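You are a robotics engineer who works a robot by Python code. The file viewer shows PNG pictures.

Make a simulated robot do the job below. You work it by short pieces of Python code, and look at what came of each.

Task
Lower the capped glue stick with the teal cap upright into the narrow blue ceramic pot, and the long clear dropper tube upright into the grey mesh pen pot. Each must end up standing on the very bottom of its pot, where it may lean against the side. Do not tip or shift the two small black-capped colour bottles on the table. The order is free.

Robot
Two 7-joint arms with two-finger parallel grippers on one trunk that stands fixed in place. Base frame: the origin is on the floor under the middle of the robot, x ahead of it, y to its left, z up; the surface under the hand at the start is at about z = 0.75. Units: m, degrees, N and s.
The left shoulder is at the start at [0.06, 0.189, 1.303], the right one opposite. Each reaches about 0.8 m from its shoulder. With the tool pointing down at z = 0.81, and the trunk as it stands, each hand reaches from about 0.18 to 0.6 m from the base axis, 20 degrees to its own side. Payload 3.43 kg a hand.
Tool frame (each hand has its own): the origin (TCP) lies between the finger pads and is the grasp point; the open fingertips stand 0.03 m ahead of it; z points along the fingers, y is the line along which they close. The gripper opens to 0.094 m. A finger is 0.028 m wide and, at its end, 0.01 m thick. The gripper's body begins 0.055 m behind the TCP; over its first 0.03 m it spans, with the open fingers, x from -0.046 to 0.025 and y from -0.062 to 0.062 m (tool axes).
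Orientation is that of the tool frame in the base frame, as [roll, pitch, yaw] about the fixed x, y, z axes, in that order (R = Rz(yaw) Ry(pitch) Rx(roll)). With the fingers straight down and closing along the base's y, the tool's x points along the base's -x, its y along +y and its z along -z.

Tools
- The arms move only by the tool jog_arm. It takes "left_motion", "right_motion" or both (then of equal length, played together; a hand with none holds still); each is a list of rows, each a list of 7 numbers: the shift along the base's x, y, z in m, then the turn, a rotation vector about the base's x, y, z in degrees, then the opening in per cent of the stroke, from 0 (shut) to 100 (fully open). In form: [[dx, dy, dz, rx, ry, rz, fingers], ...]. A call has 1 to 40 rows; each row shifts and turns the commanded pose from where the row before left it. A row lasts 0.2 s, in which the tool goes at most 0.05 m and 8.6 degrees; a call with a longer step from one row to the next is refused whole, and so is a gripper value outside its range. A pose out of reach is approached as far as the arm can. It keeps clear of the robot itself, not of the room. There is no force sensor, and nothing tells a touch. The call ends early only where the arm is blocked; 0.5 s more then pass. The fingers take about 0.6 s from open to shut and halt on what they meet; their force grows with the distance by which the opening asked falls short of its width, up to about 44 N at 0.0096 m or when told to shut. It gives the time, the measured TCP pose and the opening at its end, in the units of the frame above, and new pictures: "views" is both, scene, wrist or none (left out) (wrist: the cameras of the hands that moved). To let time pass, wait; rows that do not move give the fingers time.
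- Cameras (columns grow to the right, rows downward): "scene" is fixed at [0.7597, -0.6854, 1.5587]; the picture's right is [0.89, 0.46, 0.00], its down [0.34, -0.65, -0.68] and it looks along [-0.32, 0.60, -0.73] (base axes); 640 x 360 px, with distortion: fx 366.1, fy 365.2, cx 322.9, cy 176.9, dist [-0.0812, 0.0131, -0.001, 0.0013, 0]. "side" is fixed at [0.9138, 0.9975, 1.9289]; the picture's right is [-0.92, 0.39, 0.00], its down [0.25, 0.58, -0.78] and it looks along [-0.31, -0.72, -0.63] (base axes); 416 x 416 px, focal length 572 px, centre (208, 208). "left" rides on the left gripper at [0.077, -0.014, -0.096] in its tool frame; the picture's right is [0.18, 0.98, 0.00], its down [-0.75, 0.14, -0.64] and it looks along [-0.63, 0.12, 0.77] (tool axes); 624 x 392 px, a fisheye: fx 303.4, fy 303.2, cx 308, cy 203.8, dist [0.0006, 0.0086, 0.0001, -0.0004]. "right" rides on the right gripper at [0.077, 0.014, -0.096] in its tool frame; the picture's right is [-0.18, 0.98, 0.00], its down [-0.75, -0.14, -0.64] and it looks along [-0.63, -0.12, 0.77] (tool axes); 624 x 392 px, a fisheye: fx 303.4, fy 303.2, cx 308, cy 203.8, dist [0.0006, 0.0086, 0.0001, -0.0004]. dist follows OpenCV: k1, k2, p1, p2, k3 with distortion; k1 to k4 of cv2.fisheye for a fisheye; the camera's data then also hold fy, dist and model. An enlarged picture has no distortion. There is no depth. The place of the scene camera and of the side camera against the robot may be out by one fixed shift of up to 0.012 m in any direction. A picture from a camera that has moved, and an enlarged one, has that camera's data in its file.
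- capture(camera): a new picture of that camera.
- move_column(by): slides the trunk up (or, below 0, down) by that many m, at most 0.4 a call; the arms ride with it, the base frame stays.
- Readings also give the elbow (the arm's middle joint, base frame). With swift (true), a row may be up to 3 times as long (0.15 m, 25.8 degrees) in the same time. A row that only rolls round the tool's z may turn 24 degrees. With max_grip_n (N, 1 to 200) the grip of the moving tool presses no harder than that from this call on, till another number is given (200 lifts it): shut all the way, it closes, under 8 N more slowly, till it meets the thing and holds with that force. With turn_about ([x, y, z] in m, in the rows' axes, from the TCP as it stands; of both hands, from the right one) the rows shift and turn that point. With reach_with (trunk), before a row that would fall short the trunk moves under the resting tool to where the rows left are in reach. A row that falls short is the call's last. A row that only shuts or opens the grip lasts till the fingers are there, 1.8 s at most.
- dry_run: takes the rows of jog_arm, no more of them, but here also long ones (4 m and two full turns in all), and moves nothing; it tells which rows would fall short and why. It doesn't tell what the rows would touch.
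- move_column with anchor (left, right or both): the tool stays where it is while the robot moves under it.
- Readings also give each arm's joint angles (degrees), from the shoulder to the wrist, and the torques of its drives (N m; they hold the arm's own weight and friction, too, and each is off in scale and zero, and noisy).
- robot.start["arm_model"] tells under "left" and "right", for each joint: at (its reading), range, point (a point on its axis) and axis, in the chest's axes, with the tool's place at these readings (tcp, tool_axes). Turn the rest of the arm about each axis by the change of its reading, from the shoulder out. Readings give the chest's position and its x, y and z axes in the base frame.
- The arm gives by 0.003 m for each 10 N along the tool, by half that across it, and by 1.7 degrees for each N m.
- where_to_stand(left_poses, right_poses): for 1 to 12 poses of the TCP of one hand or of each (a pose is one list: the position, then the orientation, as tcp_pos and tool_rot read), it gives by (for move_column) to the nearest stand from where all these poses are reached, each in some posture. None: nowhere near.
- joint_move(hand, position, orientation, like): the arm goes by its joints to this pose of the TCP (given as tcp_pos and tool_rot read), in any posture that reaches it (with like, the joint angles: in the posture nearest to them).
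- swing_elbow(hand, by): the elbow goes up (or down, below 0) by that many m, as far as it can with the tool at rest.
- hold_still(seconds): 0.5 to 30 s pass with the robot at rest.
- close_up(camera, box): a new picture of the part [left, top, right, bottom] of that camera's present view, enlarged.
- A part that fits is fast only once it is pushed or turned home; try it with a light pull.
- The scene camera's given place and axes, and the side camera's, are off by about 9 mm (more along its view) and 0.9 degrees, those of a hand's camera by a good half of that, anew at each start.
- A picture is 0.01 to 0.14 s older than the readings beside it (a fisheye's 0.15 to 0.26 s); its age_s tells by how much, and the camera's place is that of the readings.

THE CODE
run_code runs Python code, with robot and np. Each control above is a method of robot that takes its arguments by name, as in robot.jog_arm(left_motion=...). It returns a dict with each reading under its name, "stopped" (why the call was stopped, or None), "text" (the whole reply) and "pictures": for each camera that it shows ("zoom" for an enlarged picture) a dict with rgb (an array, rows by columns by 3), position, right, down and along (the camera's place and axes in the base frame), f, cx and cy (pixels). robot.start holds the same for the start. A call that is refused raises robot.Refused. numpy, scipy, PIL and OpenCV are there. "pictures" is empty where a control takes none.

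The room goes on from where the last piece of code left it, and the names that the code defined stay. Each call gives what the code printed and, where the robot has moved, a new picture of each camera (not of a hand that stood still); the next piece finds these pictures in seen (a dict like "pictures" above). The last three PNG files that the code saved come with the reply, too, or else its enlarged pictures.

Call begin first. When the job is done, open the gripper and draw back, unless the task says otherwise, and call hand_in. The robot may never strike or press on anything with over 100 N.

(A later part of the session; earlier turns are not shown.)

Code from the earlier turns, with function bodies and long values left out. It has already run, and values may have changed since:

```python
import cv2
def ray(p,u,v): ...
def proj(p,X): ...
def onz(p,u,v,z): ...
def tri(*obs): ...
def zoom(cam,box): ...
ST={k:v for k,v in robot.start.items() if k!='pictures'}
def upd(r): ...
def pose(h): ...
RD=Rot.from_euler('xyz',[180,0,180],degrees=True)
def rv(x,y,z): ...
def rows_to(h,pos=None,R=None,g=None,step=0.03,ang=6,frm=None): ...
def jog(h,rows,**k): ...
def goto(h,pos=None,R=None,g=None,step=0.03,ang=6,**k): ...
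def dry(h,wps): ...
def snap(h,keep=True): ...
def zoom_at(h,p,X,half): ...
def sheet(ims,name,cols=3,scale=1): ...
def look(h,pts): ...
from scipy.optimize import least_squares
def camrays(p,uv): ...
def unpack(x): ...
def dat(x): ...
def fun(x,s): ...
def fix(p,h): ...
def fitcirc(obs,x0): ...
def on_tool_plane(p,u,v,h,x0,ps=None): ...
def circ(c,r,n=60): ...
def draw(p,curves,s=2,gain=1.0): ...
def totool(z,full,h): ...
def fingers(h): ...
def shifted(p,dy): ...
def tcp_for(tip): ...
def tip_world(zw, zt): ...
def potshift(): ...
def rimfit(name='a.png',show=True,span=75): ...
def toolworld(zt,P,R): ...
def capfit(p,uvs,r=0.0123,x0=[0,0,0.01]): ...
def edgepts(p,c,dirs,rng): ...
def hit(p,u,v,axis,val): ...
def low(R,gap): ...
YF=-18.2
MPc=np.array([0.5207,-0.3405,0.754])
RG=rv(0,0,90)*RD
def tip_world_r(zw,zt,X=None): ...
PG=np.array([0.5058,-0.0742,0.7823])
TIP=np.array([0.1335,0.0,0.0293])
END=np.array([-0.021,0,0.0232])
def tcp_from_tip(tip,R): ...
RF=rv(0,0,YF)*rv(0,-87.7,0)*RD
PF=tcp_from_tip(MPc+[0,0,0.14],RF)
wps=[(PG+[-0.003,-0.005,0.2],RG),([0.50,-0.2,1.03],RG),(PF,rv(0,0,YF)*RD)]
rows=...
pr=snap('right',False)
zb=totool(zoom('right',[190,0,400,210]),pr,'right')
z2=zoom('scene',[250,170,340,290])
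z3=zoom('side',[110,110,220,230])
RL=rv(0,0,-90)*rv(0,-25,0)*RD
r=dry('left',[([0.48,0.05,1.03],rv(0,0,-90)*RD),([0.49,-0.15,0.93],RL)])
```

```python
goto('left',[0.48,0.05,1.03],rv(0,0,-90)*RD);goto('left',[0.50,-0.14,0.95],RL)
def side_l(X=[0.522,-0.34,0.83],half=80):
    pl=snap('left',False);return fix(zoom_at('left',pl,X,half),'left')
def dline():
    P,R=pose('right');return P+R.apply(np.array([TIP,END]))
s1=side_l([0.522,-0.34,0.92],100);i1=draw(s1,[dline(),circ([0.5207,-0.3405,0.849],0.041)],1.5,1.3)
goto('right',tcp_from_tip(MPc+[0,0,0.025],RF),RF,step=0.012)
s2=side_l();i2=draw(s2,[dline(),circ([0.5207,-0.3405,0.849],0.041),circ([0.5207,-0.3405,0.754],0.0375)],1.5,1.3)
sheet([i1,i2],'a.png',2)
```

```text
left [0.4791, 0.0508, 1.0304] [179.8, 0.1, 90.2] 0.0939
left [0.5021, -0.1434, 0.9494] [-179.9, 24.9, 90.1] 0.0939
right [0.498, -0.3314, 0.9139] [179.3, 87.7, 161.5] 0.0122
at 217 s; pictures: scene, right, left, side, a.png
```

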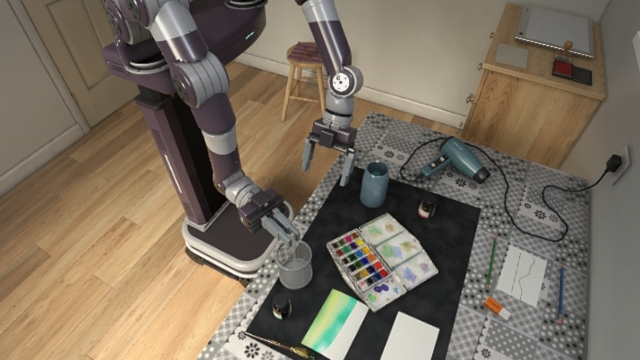

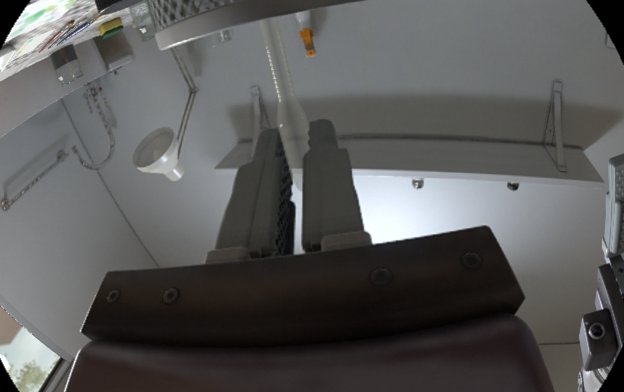

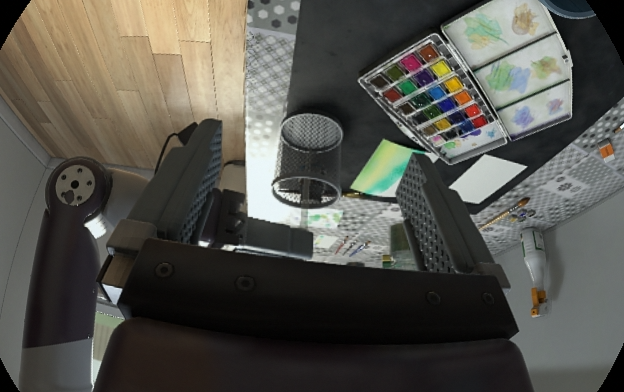

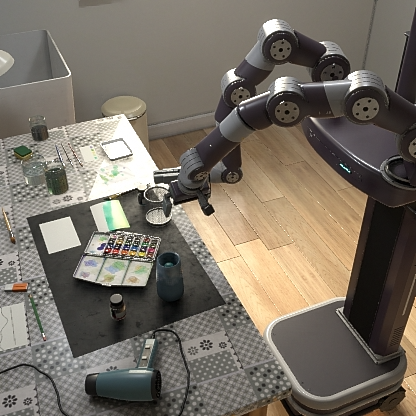

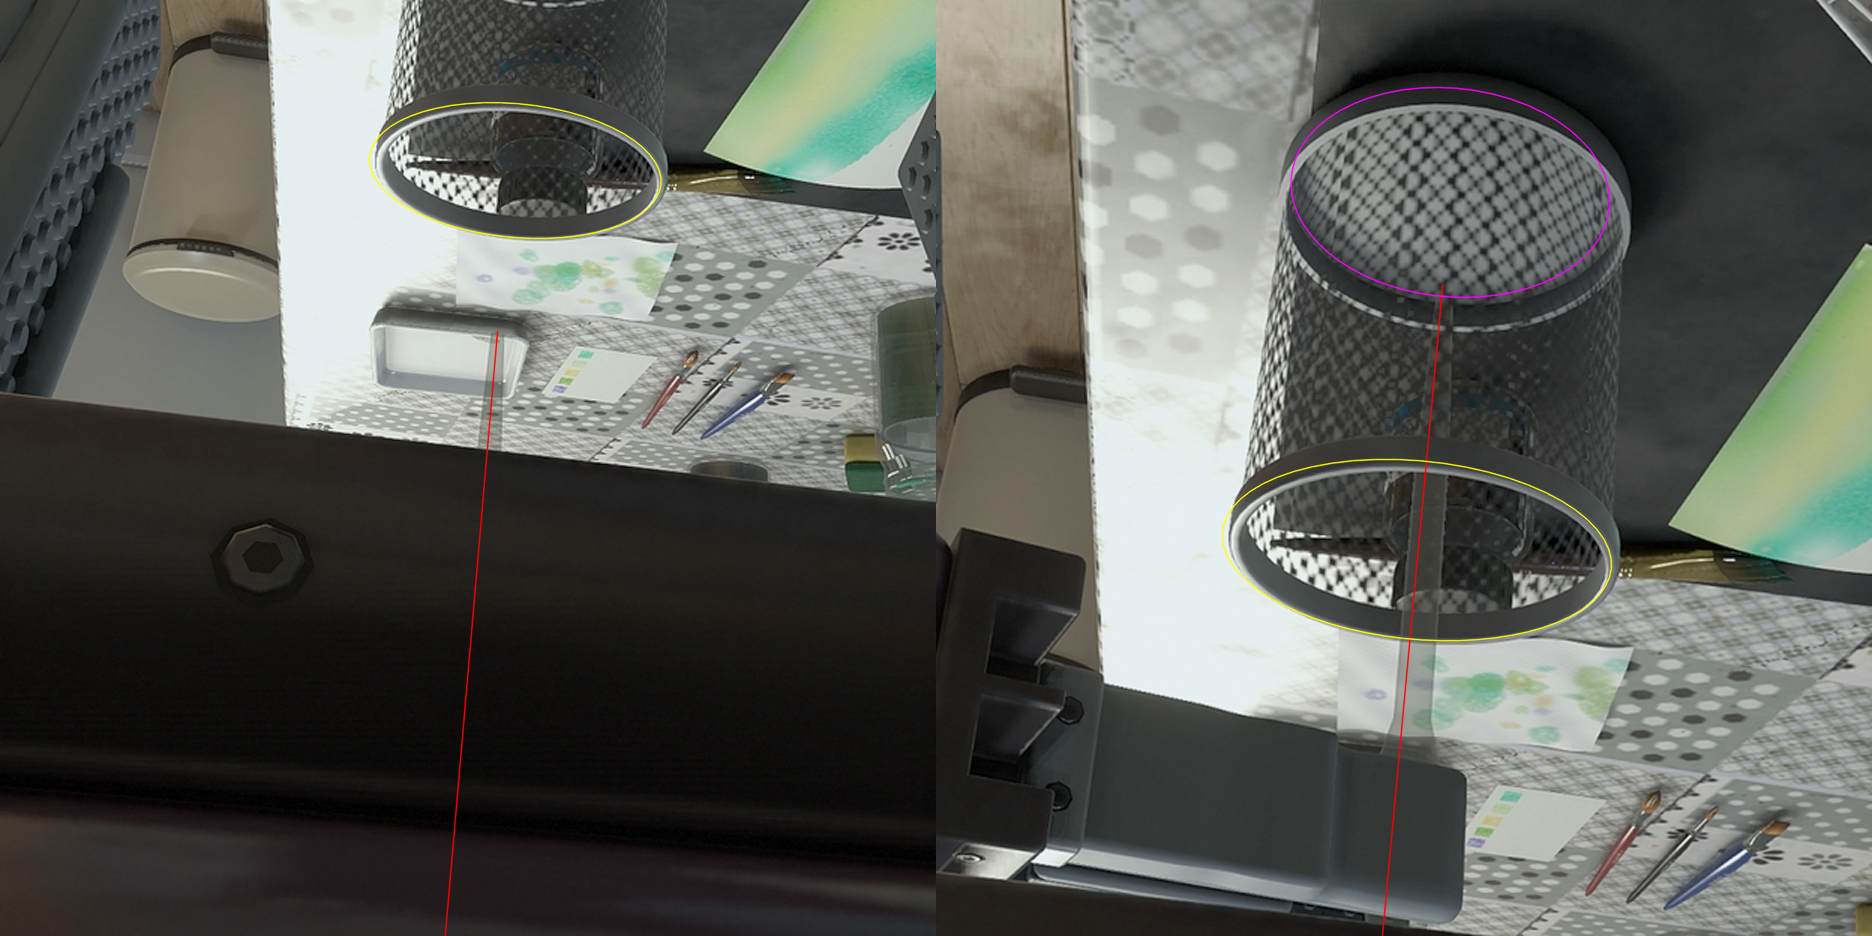

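```python
u=np.array([np.cos(np.radians(YF)),np.sin(np.radians(YF)),0])
RE=rv(0,0,YF)*rv(0,-87.7+12,0)*RD
tipE=MPc+u*0.011
r=dry('right',[(tcp_from_tip(tipE+[0,0,0.012],RE),RE),(tcp_from_tip(tipE,RE),RE),(tcp_from_tip(tipE,RE)-RE.apply([0,0,0.07]),RE)])
if 'every row' in r['text']:
    goto('right',tcp_from_tip(tipE+[0,0,0.012],RE),RE,step=0.006,ang=2)
    pr=snap('right',False);za=totool(zoom('right',[190,0,400,210]),pr,'right')
    print(dline())
    d=tipE+[0,0,0.002]-dline()[0]
    jog('right',[[*(d/5),0,0,0,0]]*5)
    pr=snap('right',False);zb=totool(zoom('right',[190,0,400,210]),pr,'right');print(dline(),ST['right_joint torques'])
    s2=side_l();i2=draw(s2,[dline()],1.5,1.3)
    z2=zoom('scene',[265,225,325,295])
    sheet([i2,cv2.resize(z2['rgb'],None,fx=1.5,fy=1.5)],'a.png',2);sheet([za,zb],'b.png',2)
```

```text
every row is in reach
right [0.5351, -0.3467, 0.9044] [179.2, 75.7, 160.9] 0.0122
[[ 0.5307 -0.3448  0.7678]
 [ 0.5611 -0.3554  0.919 ]]
[[ 0.5332 -0.3438  0.7571]
 [ 0.5631 -0.3544  0.9084]] [0.41, -11.51, -4.99, -0.25, -0.01, -0.4, 0.14]
at 222 s; pictures: scene, right, side, a.png, b.png
```

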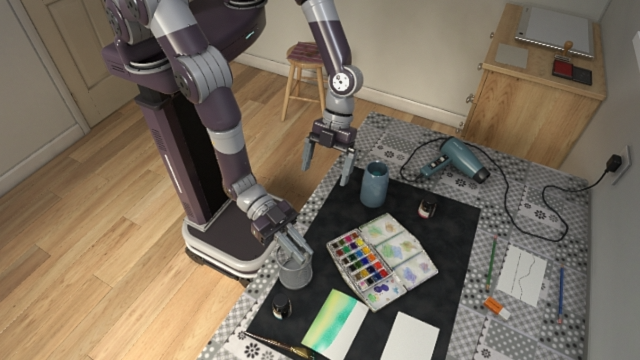

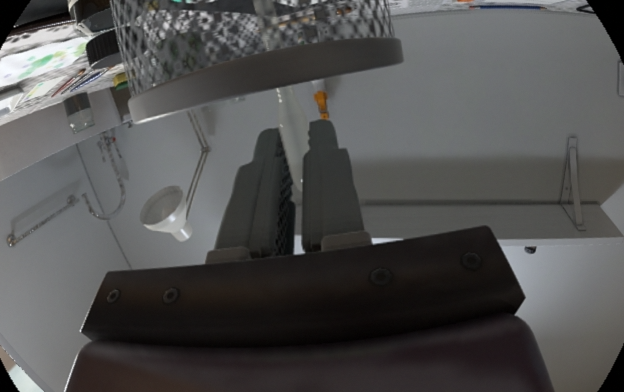

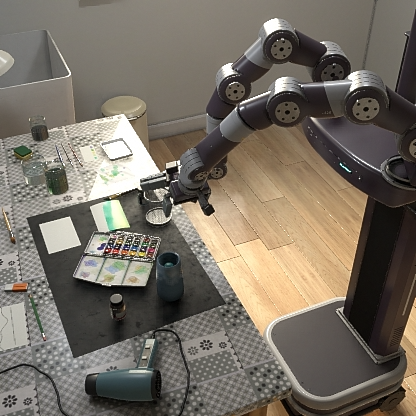

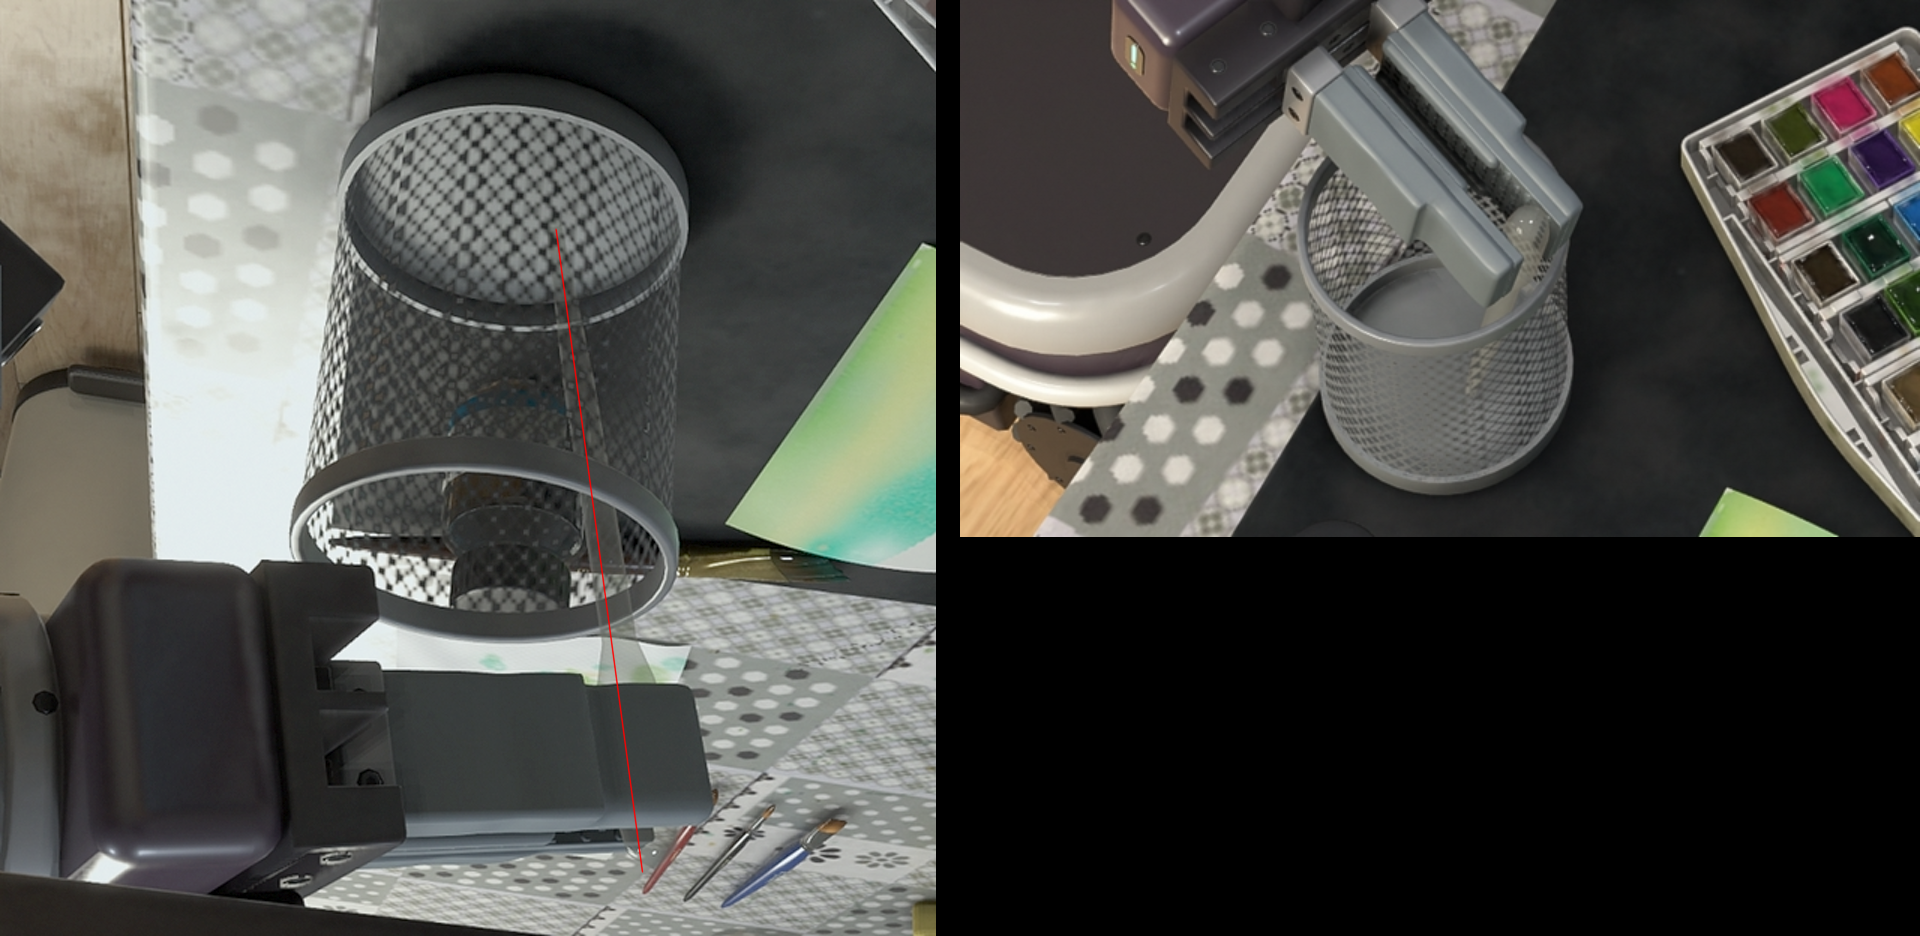

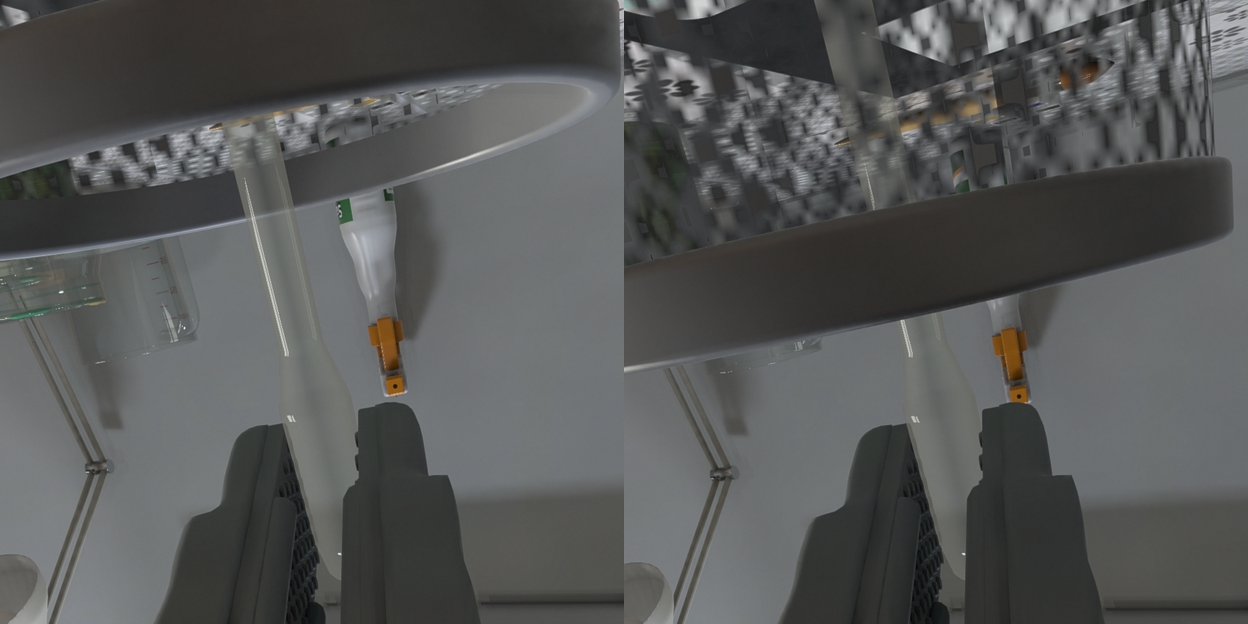

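```python
jog('right',[[0,0,0,0,0,0,0]],max_grip_n=3)
def gripview():
    pr=snap('right',False);return zoom('right',[255,80,335,200])['rgb']
v0=gripview();vs=[v0]
for k in range(2):
    jog('right',[[-0.0001,0,-0.0008,0,0,0,0]]*2)
    v=gripview();vs.append(v);print(dline()[0],ST['right_finger_gap'],ST['right_joint torques'])
sheet([(255*(v/255.)**0.7).astype(np.uint8) for v in vs],'b.png',3)
```

```text
[ 0.5345 -0.3445  0.7545] 0.0124 [-0.28, -10.05, -3.78, 0.05, -0.09, 0.0, 0.17]
[ 0.5347 -0.3444  0.7541] 0.0124 [-0.11, -9.99, -3.99, 0.2, -0.08, 0.07, 0.13]
at 225 s; pictures: scene, side, b.png
```

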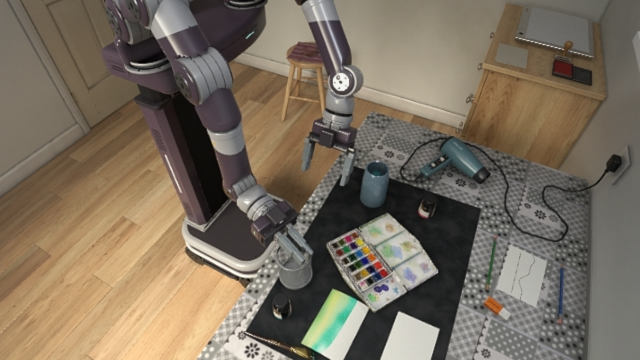

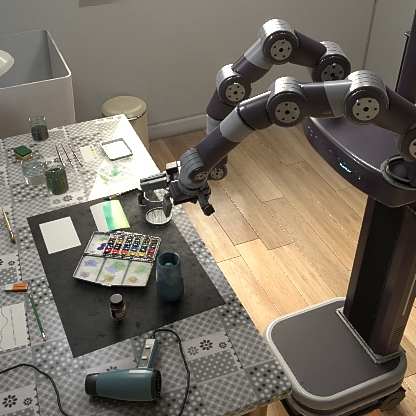

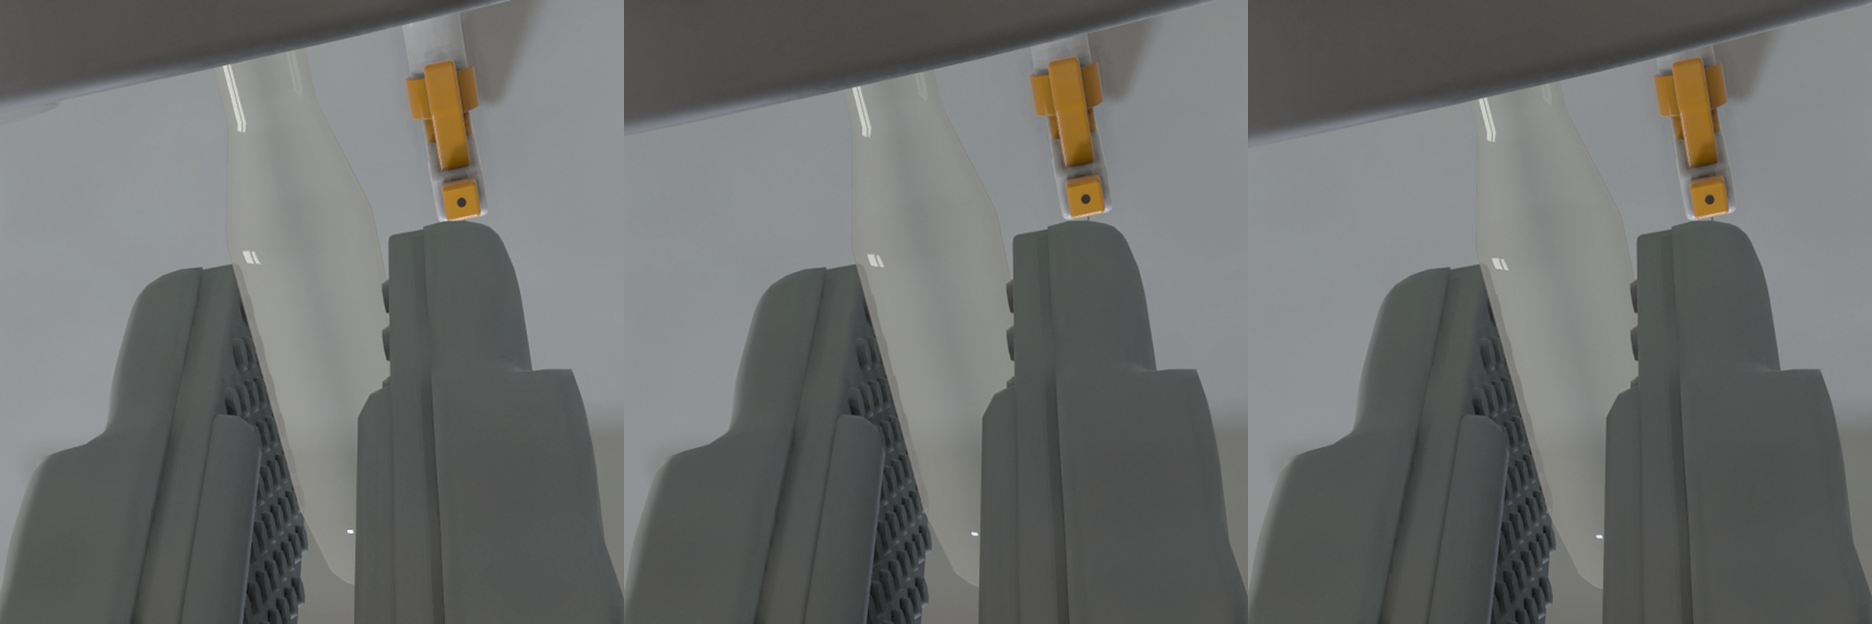

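```python
jog('right',[[0,0,0.0007,0,0,0,0]])
jog('right',[[0,0,0,0,0,0,17.5]]);upd(robot.hold_still(seconds=2));print(ST['right_finger_gap'])
s1=side_l();zA=zoom('scene',[265,225,325,295])
jog('right',[[0,0,0,0,0,0,40]]);upd(robot.hold_still(seconds=5));print(ST['right_finger_gap'])
s2=side_l();zB=zoom('scene',[265,225,325,295])
sheet([draw(s1,[dline()],1.2,1.3),draw(s2,[dline()],1.2,1.3)],'a.png',2);sheet([zA,zB],'b.png',2,1.4)
```

```text
0.0172
0.0373
at 235 s; pictures: scene, right, side, a.png, b.png
```

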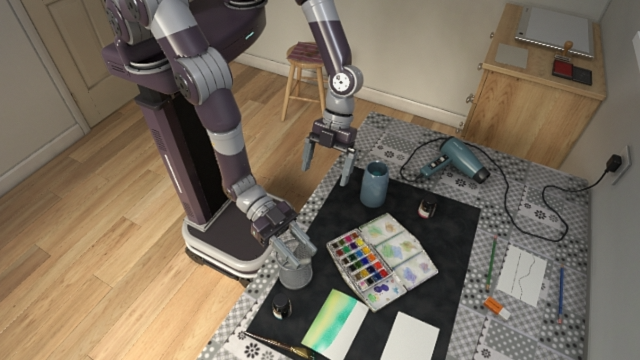

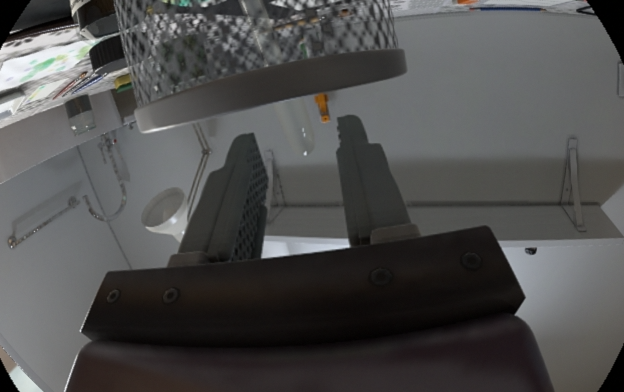

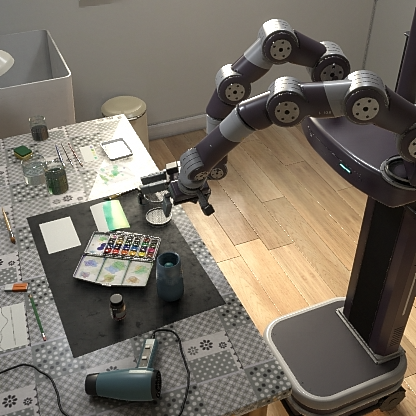

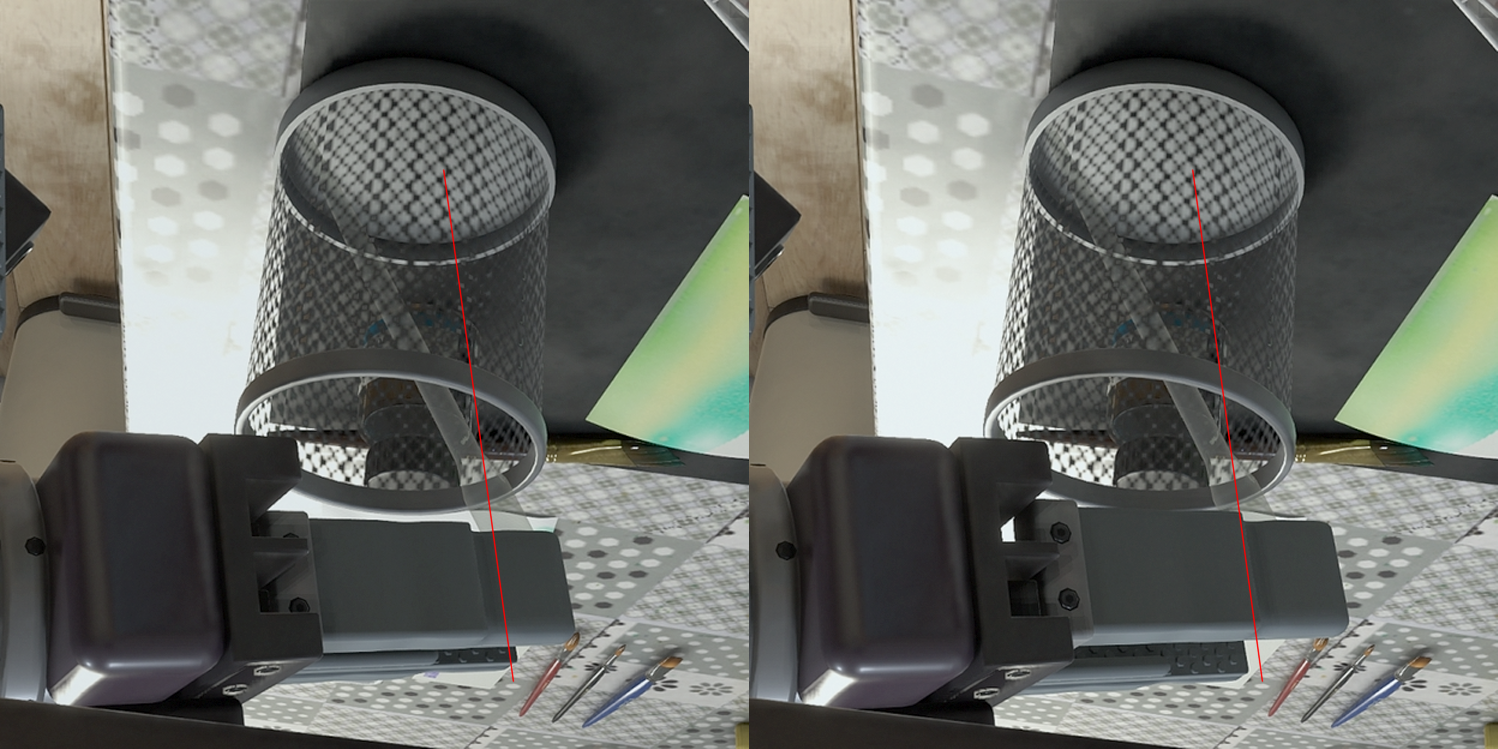

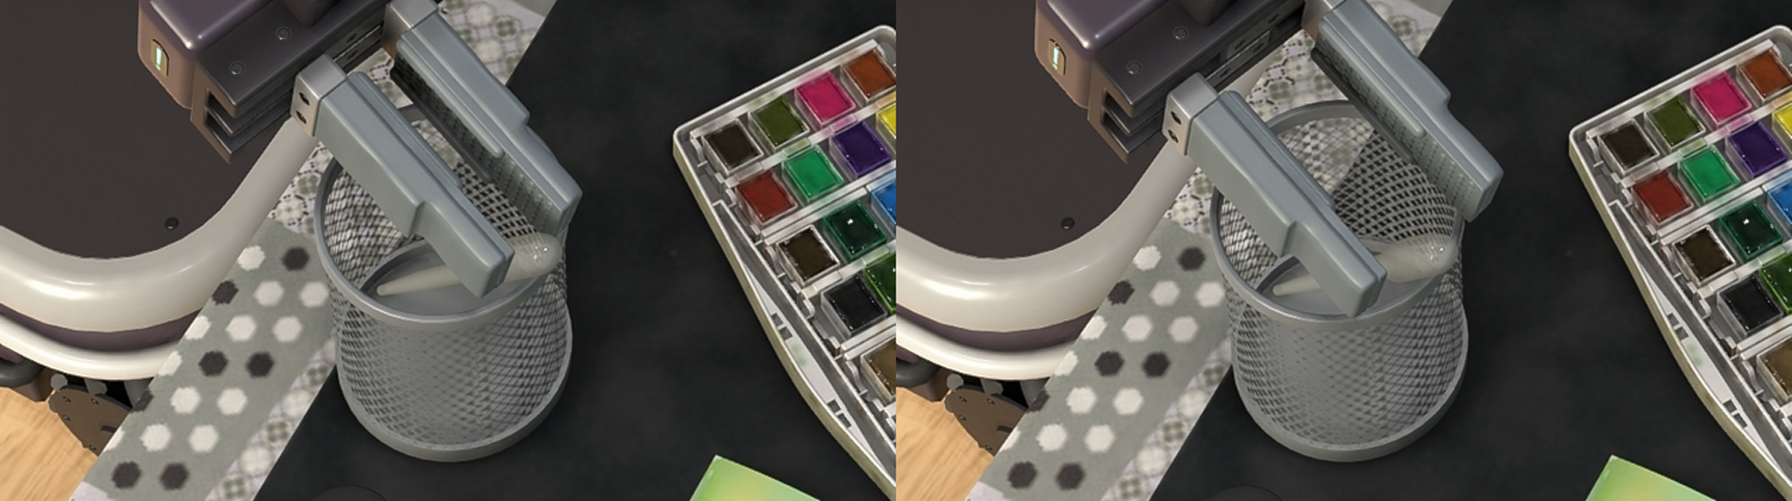

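```python
P,R=pose('right')
goto('right',P+[0,0,0.03]-0.02*u,step=0.01)
goto('right',P+[0,0,0.10]-0.12*u,step=0.02)
m1=side_l([0.525,-0.34,0.82],70)
R2=rv(0,0,-90)*rv(0,15,0)*RD
r=dry('left',[([0.47,-0.22,1.0],rv(0,0,-90)*rv(0,-5,0)*RD)])
sc=zoom('scene',[265,225,325,295]);sd=zoom('side',[130,170,190,235])
sheet([m1,sc,sd],'a.png',3)
```

```text
right [0.517, -0.3397, 0.9187] [178.4, 75.6, 160.3] 0.0373
right [0.4203, -0.3081, 0.9879] [178.5, 75.6, 160.2] 0.0373
every row is in reach
at 239 s; pictures: scene, right, side, a.png
```

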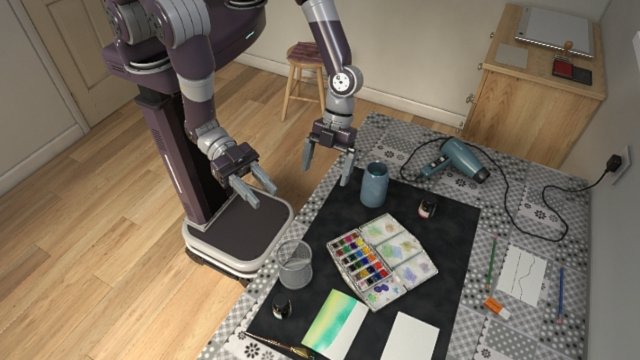

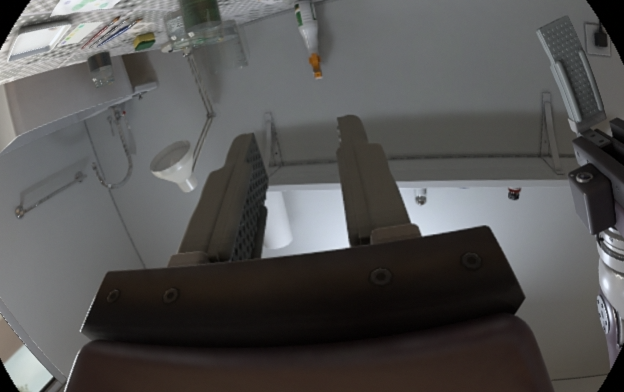

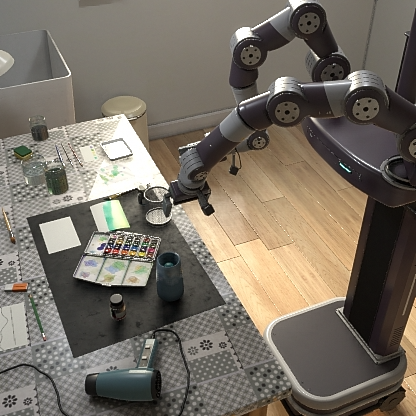

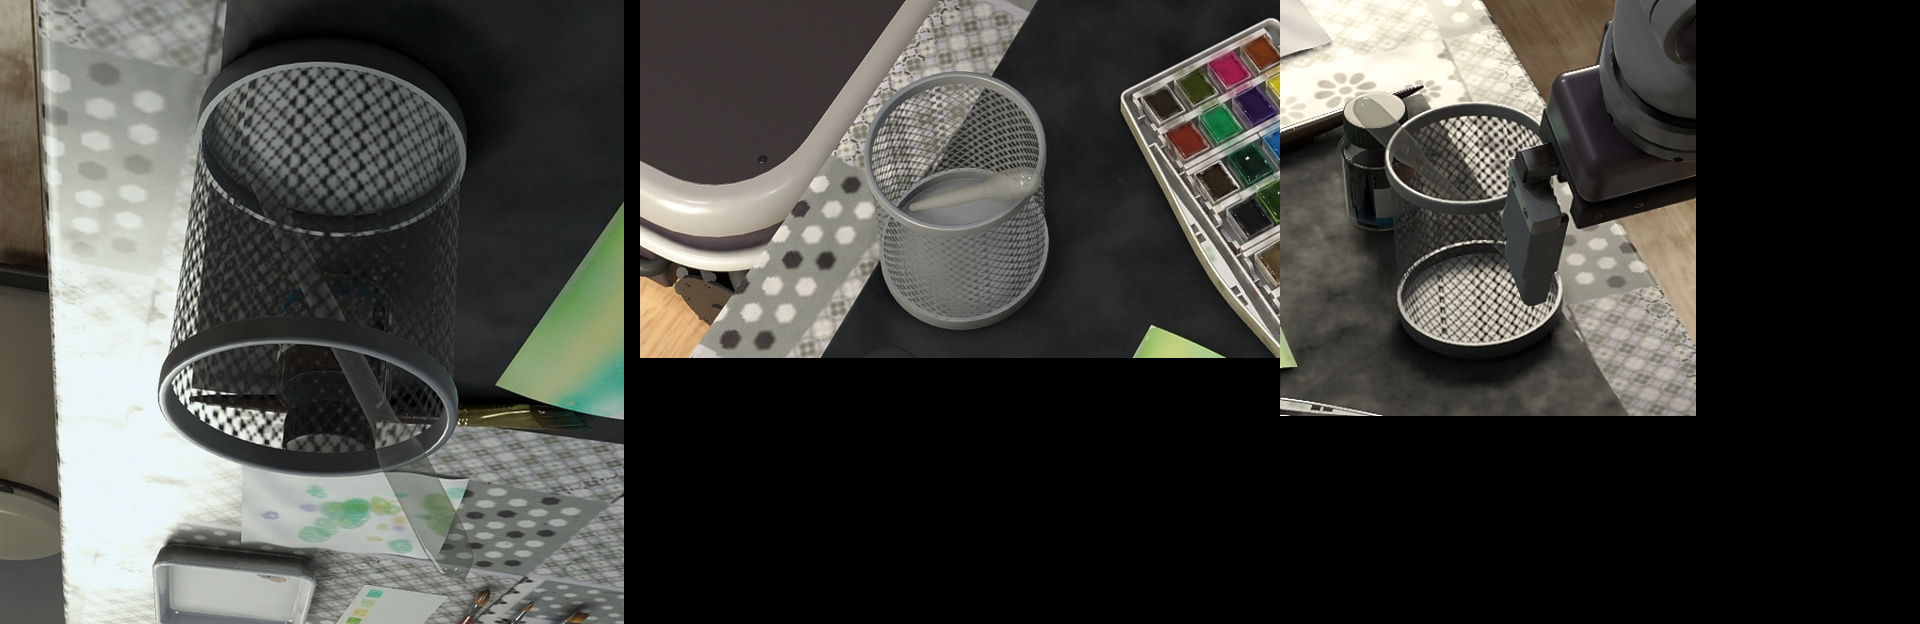

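```python
RV=rv(0,0,YF)*RD
Pv=np.array([*(MPc[:2]-0.02*u[:2]),1.0])
rows=rows_to('right',Pv,RV,g=100,step=0.015,ang=5)
t=robot.dry_run(right_motion=rows)['text'];print(t)
if 'every row' in t:
    jog('right',rows,max_grip_n=200);print(ST['right_tcp_pos'],ST['right_joint angles'])
    pr=snap('right',False);t1=fix(zoom_at('right',pr,[0.527,-0.342,0.82],75),'right')
    goto('right',[0.525,-0.31,1.0],rv(0,0,70)*rv(0,10,0)*RD)
    pr=snap('right',False);t2=fix(zoom_at('right',pr,[0.527,-0.342,0.82],75),'right')
    sheet([t1,t2],'a.png',2,1.5)
```

```text
every row is in reach
[0.5011, -0.3342, 1.0005] [18.1, 43.1, 26.2, 73.3, -0.4, 37.2, 0.3]
right [0.5243, -0.3098, 0.9992] [179.9, -10.2, -109.8] 0.0938
at 247 s; pictures: scene, right, side, a.png
```

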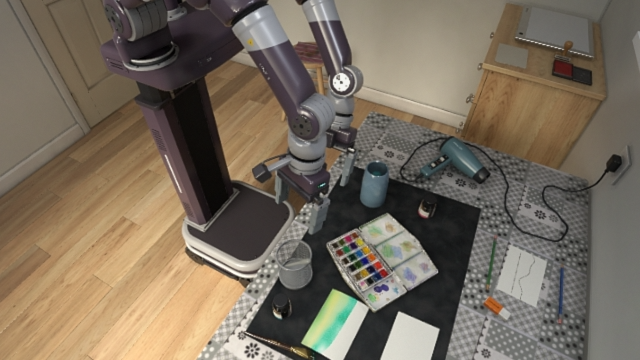

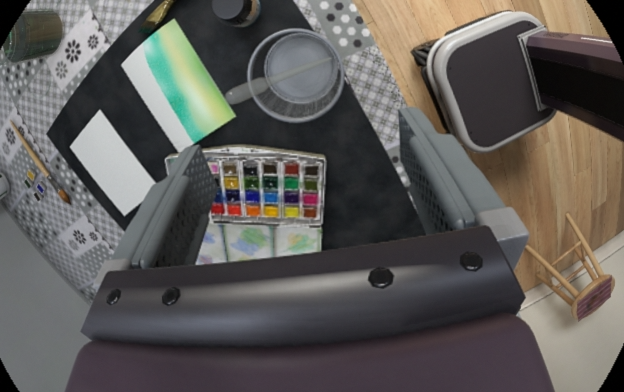

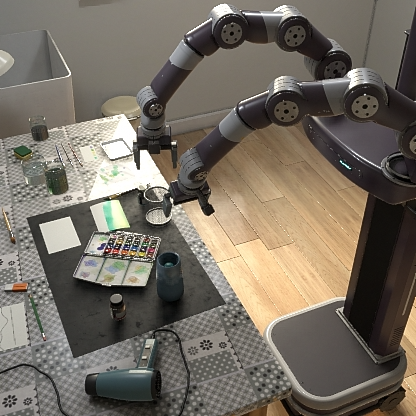

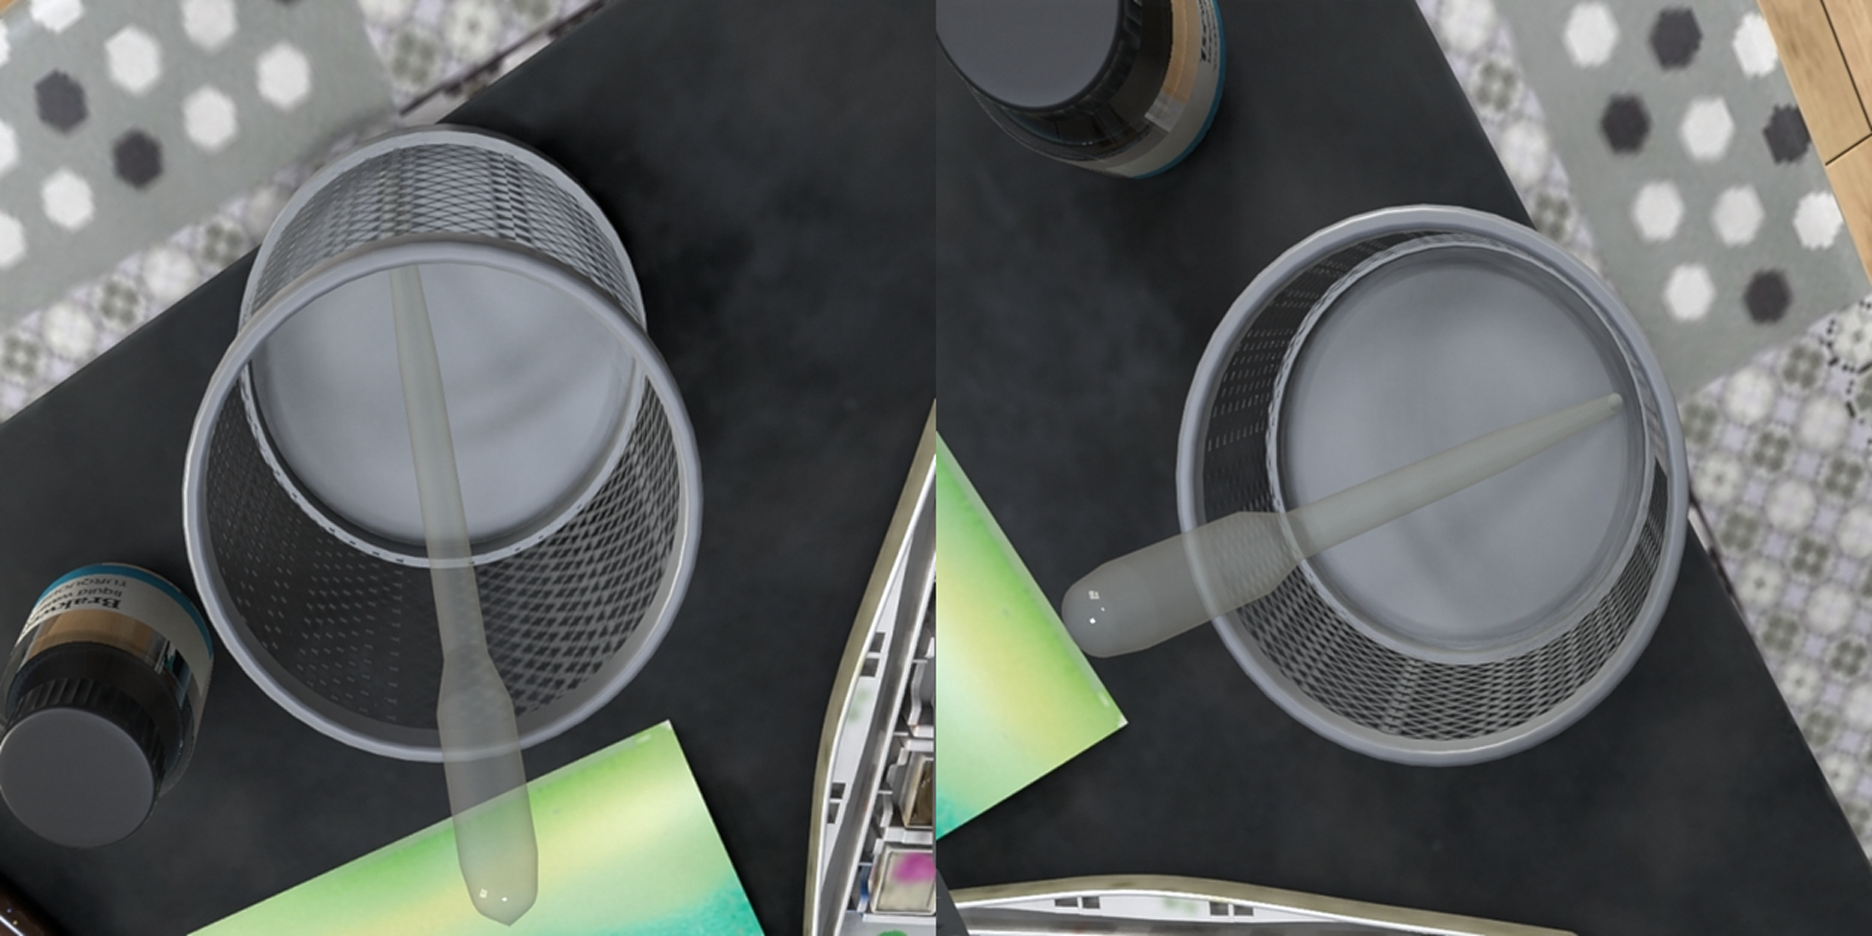

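```python
E,e1=tri((t1,508/1.5,920/1.5),(t2,(1082-936)/1.5,620/1.5),(m1,462,578));print('end',E,e1)
N,e2=tri((t1,464/1.5,652/1.5),(t2,(1302-936)/1.5,535/1.5));print('neck',N,e2)
o,d=ray(t2,(1617-936)/1.5,401/1.5)
ts=np.linspace(0.2,0.4,2000);X=o+ts[:,None]*d;k=np.abs(np.linalg.norm(X-E,axis=1)-0.1545)[X[:,2]<0.8].argmin();T_=X[X[:,2]<0.8][k];print('tip by length',T_,'r',np.linalg.norm(T_[:2]-MPc[:2]))
v=E-T_;print('lean',np.degrees(np.arccos(v[2]/np.linalg.norm(v))),'azim',np.degrees(np.arctan2(v[1],v[0])))
sheet([draw(p,[np.array([T_,E]),circ([0.5207,-0.3405,0.849],0.041),circ([0.5207,-0.3405,0.755],0.036)],1,1.3) for p in(t1,t2,m1)],'a.png',3)
```

```text
end [ 0.569  -0.354   0.8864] [0.002, 0.0035, 0.0017]
neck [ 0.5382 -0.3459  0.8592] [0.0013, 0.0013]
tip by length [ 0.4852 -0.3322  0.7584] r 0.03642378722200902
lean 34.06494726969014 azim -14.617359142706313
at 247 s; pictures: a.png
```

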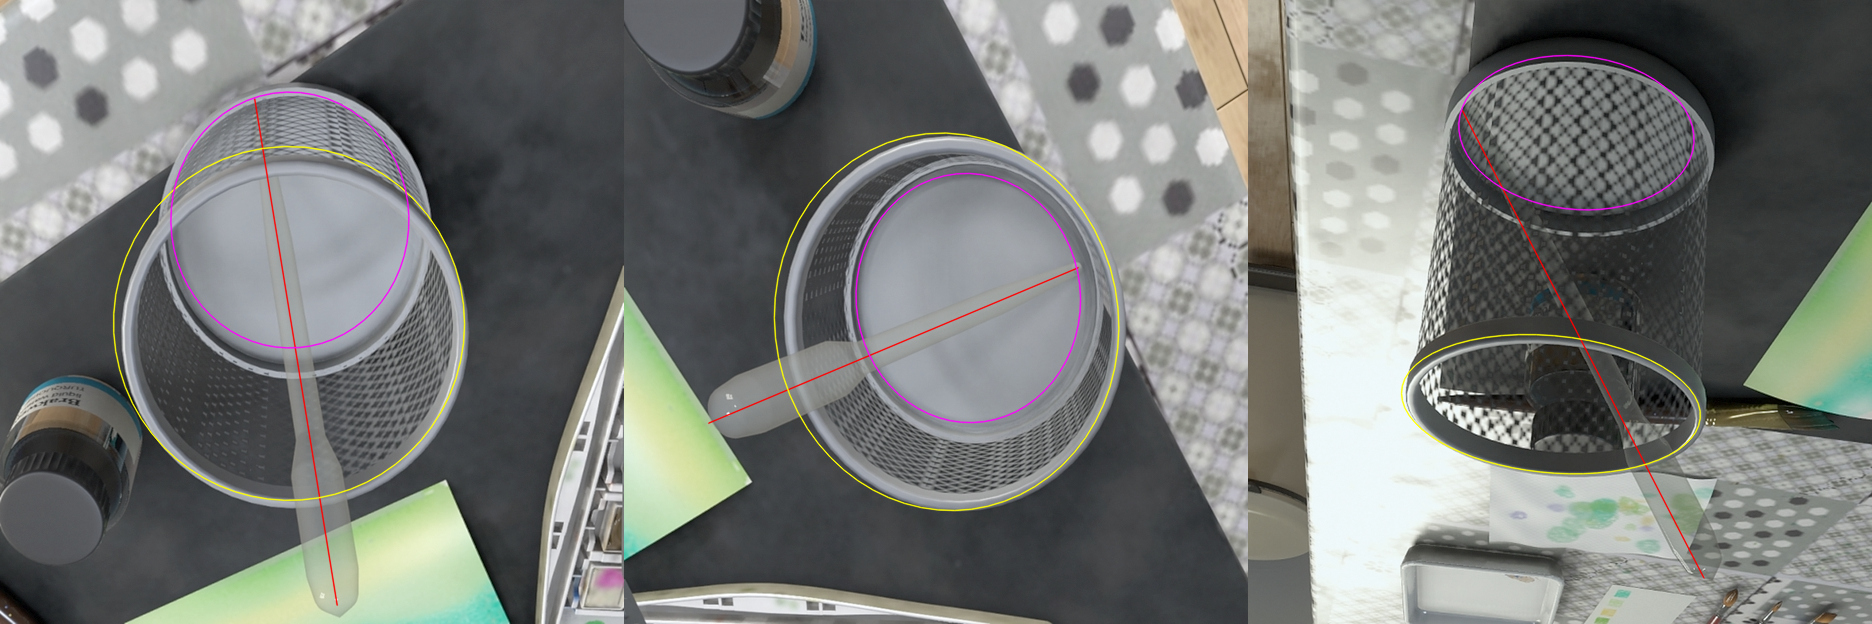

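```python
def sc(pts,dx=0): return [((a-dx)/1.5,b/1.5) for a,b in pts]
print('rim outer',fitcirc([(t1,sc([(183,500),(703,490),(440,762)])),(t2,sc([(1177,480),(1688,500),(1435,205),(1435,766)],936)),(m1,[(159,392),(459,418),(330,475)])],[0.52,-0.34,0.85,0.04]))
print('rim inner',fitcirc([(t1,sc([(207,500),(680,490),(430,263)])),(t2,sc([(1203,480),(1668,500),(1435,230),(1435,745)],936)),(m1,[(173,392),(445,418),(300,347)])],[0.52,-0.34,0.85,0.04]))
# dropper axis from lines in three views
L=[(t1,sc([(405,270),(464,652),(499,860)])),(t2,sc([(1610,404),(1302,535),(1120,607)],936)),(m1,[(268,205),(372,400),(440,535)])]
def f(x):
    a=np.array([x[0],x[1],0.76]);b=np.array([x[2],x[3],0.87]);r=[]
    for p,pp in L:
        for uv in pp:
            o,d=ray(p,*uv);nn=np.cross(d,b-a);r.append((o-a)@nn/np.linalg.norm(nn))
    return r
s=least_squares(f,[0.486,-0.332,0.558,-0.35],x_scale=0.001);a=np.r_[s.x[:2],0.76];b=np.r_[s.x[2:],0.87];v=(b-a)/np.linalg.norm(b-a)
print(a,b,abs(s.fun).max(),'lean',np.degrees(np.arccos(v[2])),'az',np.degrees(np.arctan2(v[1],v[0])))
goto('left',[0.50,-0.13,0.95],RL)
```

```text
rim outer (array([ 0.5212, -0.3392,  0.8501,  0.0408]), np.float64(0.0022544858181597974))
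rim inner (array([ 0.5207, -0.339 ,  0.8508,  0.0367]), np.float64(0.0020139872557323538))
[ 0.4881 -0.3325  0.76  ] [ 0.5608 -0.3518  0.87  ] 0.00039346321442161 lean 34.37557281504294 az -14.876871495574457
left [0.4987, -0.1287, 0.9494] [180.0, 25.0, 90.0] 0.0939
at 248 s; pictures: scene, left, side
```

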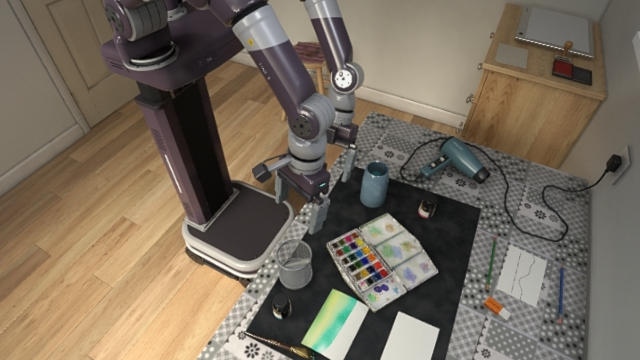

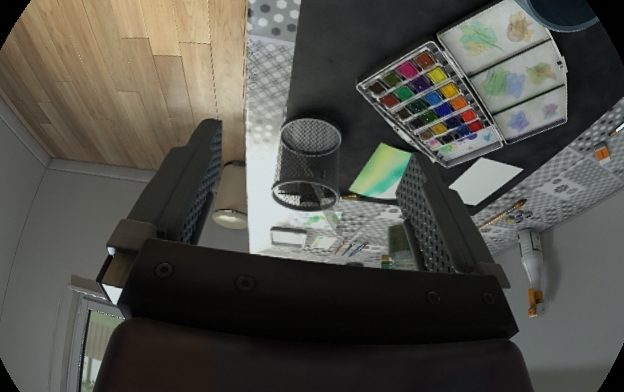

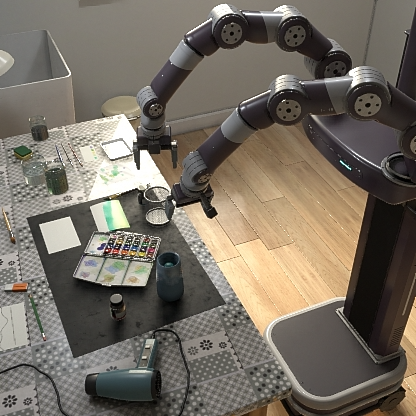

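```python
T0=a+v*(0.757-0.76)/v[2];C=T0+v*0.139;print(T0,C)
AZ=np.degrees(np.arctan2(v[1],v[0]))
RG2=rv(0,0,AZ)*rv(0,-45,0)*RD;zz=RG2.apply([0,0,1])
PG2=C-zz*0.0235
Pv=np.array([*(MPc[:2]-0.01*u[:2]),1.0])
wps=[(Pv,RV),(Pv,rv(0,0,YF)*rv(0,-55,0)*RD),(PG2-zz*0.05,RG2),(PG2-zz*0.025,RG2)]
rows=[];frm=pose('right')
for p,R in wps+[(PG2,RG2)]: rows+=rows_to('right',p,R,step=0.03,ang=8,frm=frm);frm=(p,R)
t=robot.dry_run(right_motion=rows)['text'];print(len(rows),t)
if 'every row' in t:
    for p,R in wps:
        goto('right',p,R,g=36,step=0.015,ang=5);print(ST['right_joint angles'])
    pr=snap('right',False);z=zoom_at('right',pr,C,80);zw=fix(z,'right');zt=totool(z,pr,'right')
    m=side_l([0.535,-0.34,0.84],70)
    print(tip_world_r(zw,zt),C-zz*0.0185)
    sheet([draw(p,[np.array([T0,T0+v*0.1545])],1.4,1.3) for p in(zw,m)],'a.png',2)
```

```text
[ 0.4861 -0.332   0.757 ] [ 0.5619 -0.3521  0.8717]
24 every row is in reach
right [0.5113, -0.3382, 0.9985] [-179.5, 0.1, 161.5] 0.0341
[18.0, 45.4, 25.0, 70.2, -0.8, 39.1, 1.0]
right [0.5118, -0.336, 1.0017] [179.7, 55.1, 161.9] 0.0341
[18.0, 9.1, 76.8, 75.6, -0.1, -36.6, 0.1]
right [0.511, -0.3389, 0.9252] [-179.5, 45.0, 165.4] 0.0341
[19.7, 25.1, 72.8, 65.8, -6.6, -28.9, 2.1]
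right [0.5304, -0.3428, 0.9034] [179.6, 44.9, 164.9] 0.0341
[19.7, 32.7, 69.9, 59.8, -7.8, -27.6, 3.6]
[ 0.5507 -0.3479  0.8819] [ 0.5493 -0.3488  0.8848]
at 258 s; pictures: scene, right, side, a.png
```

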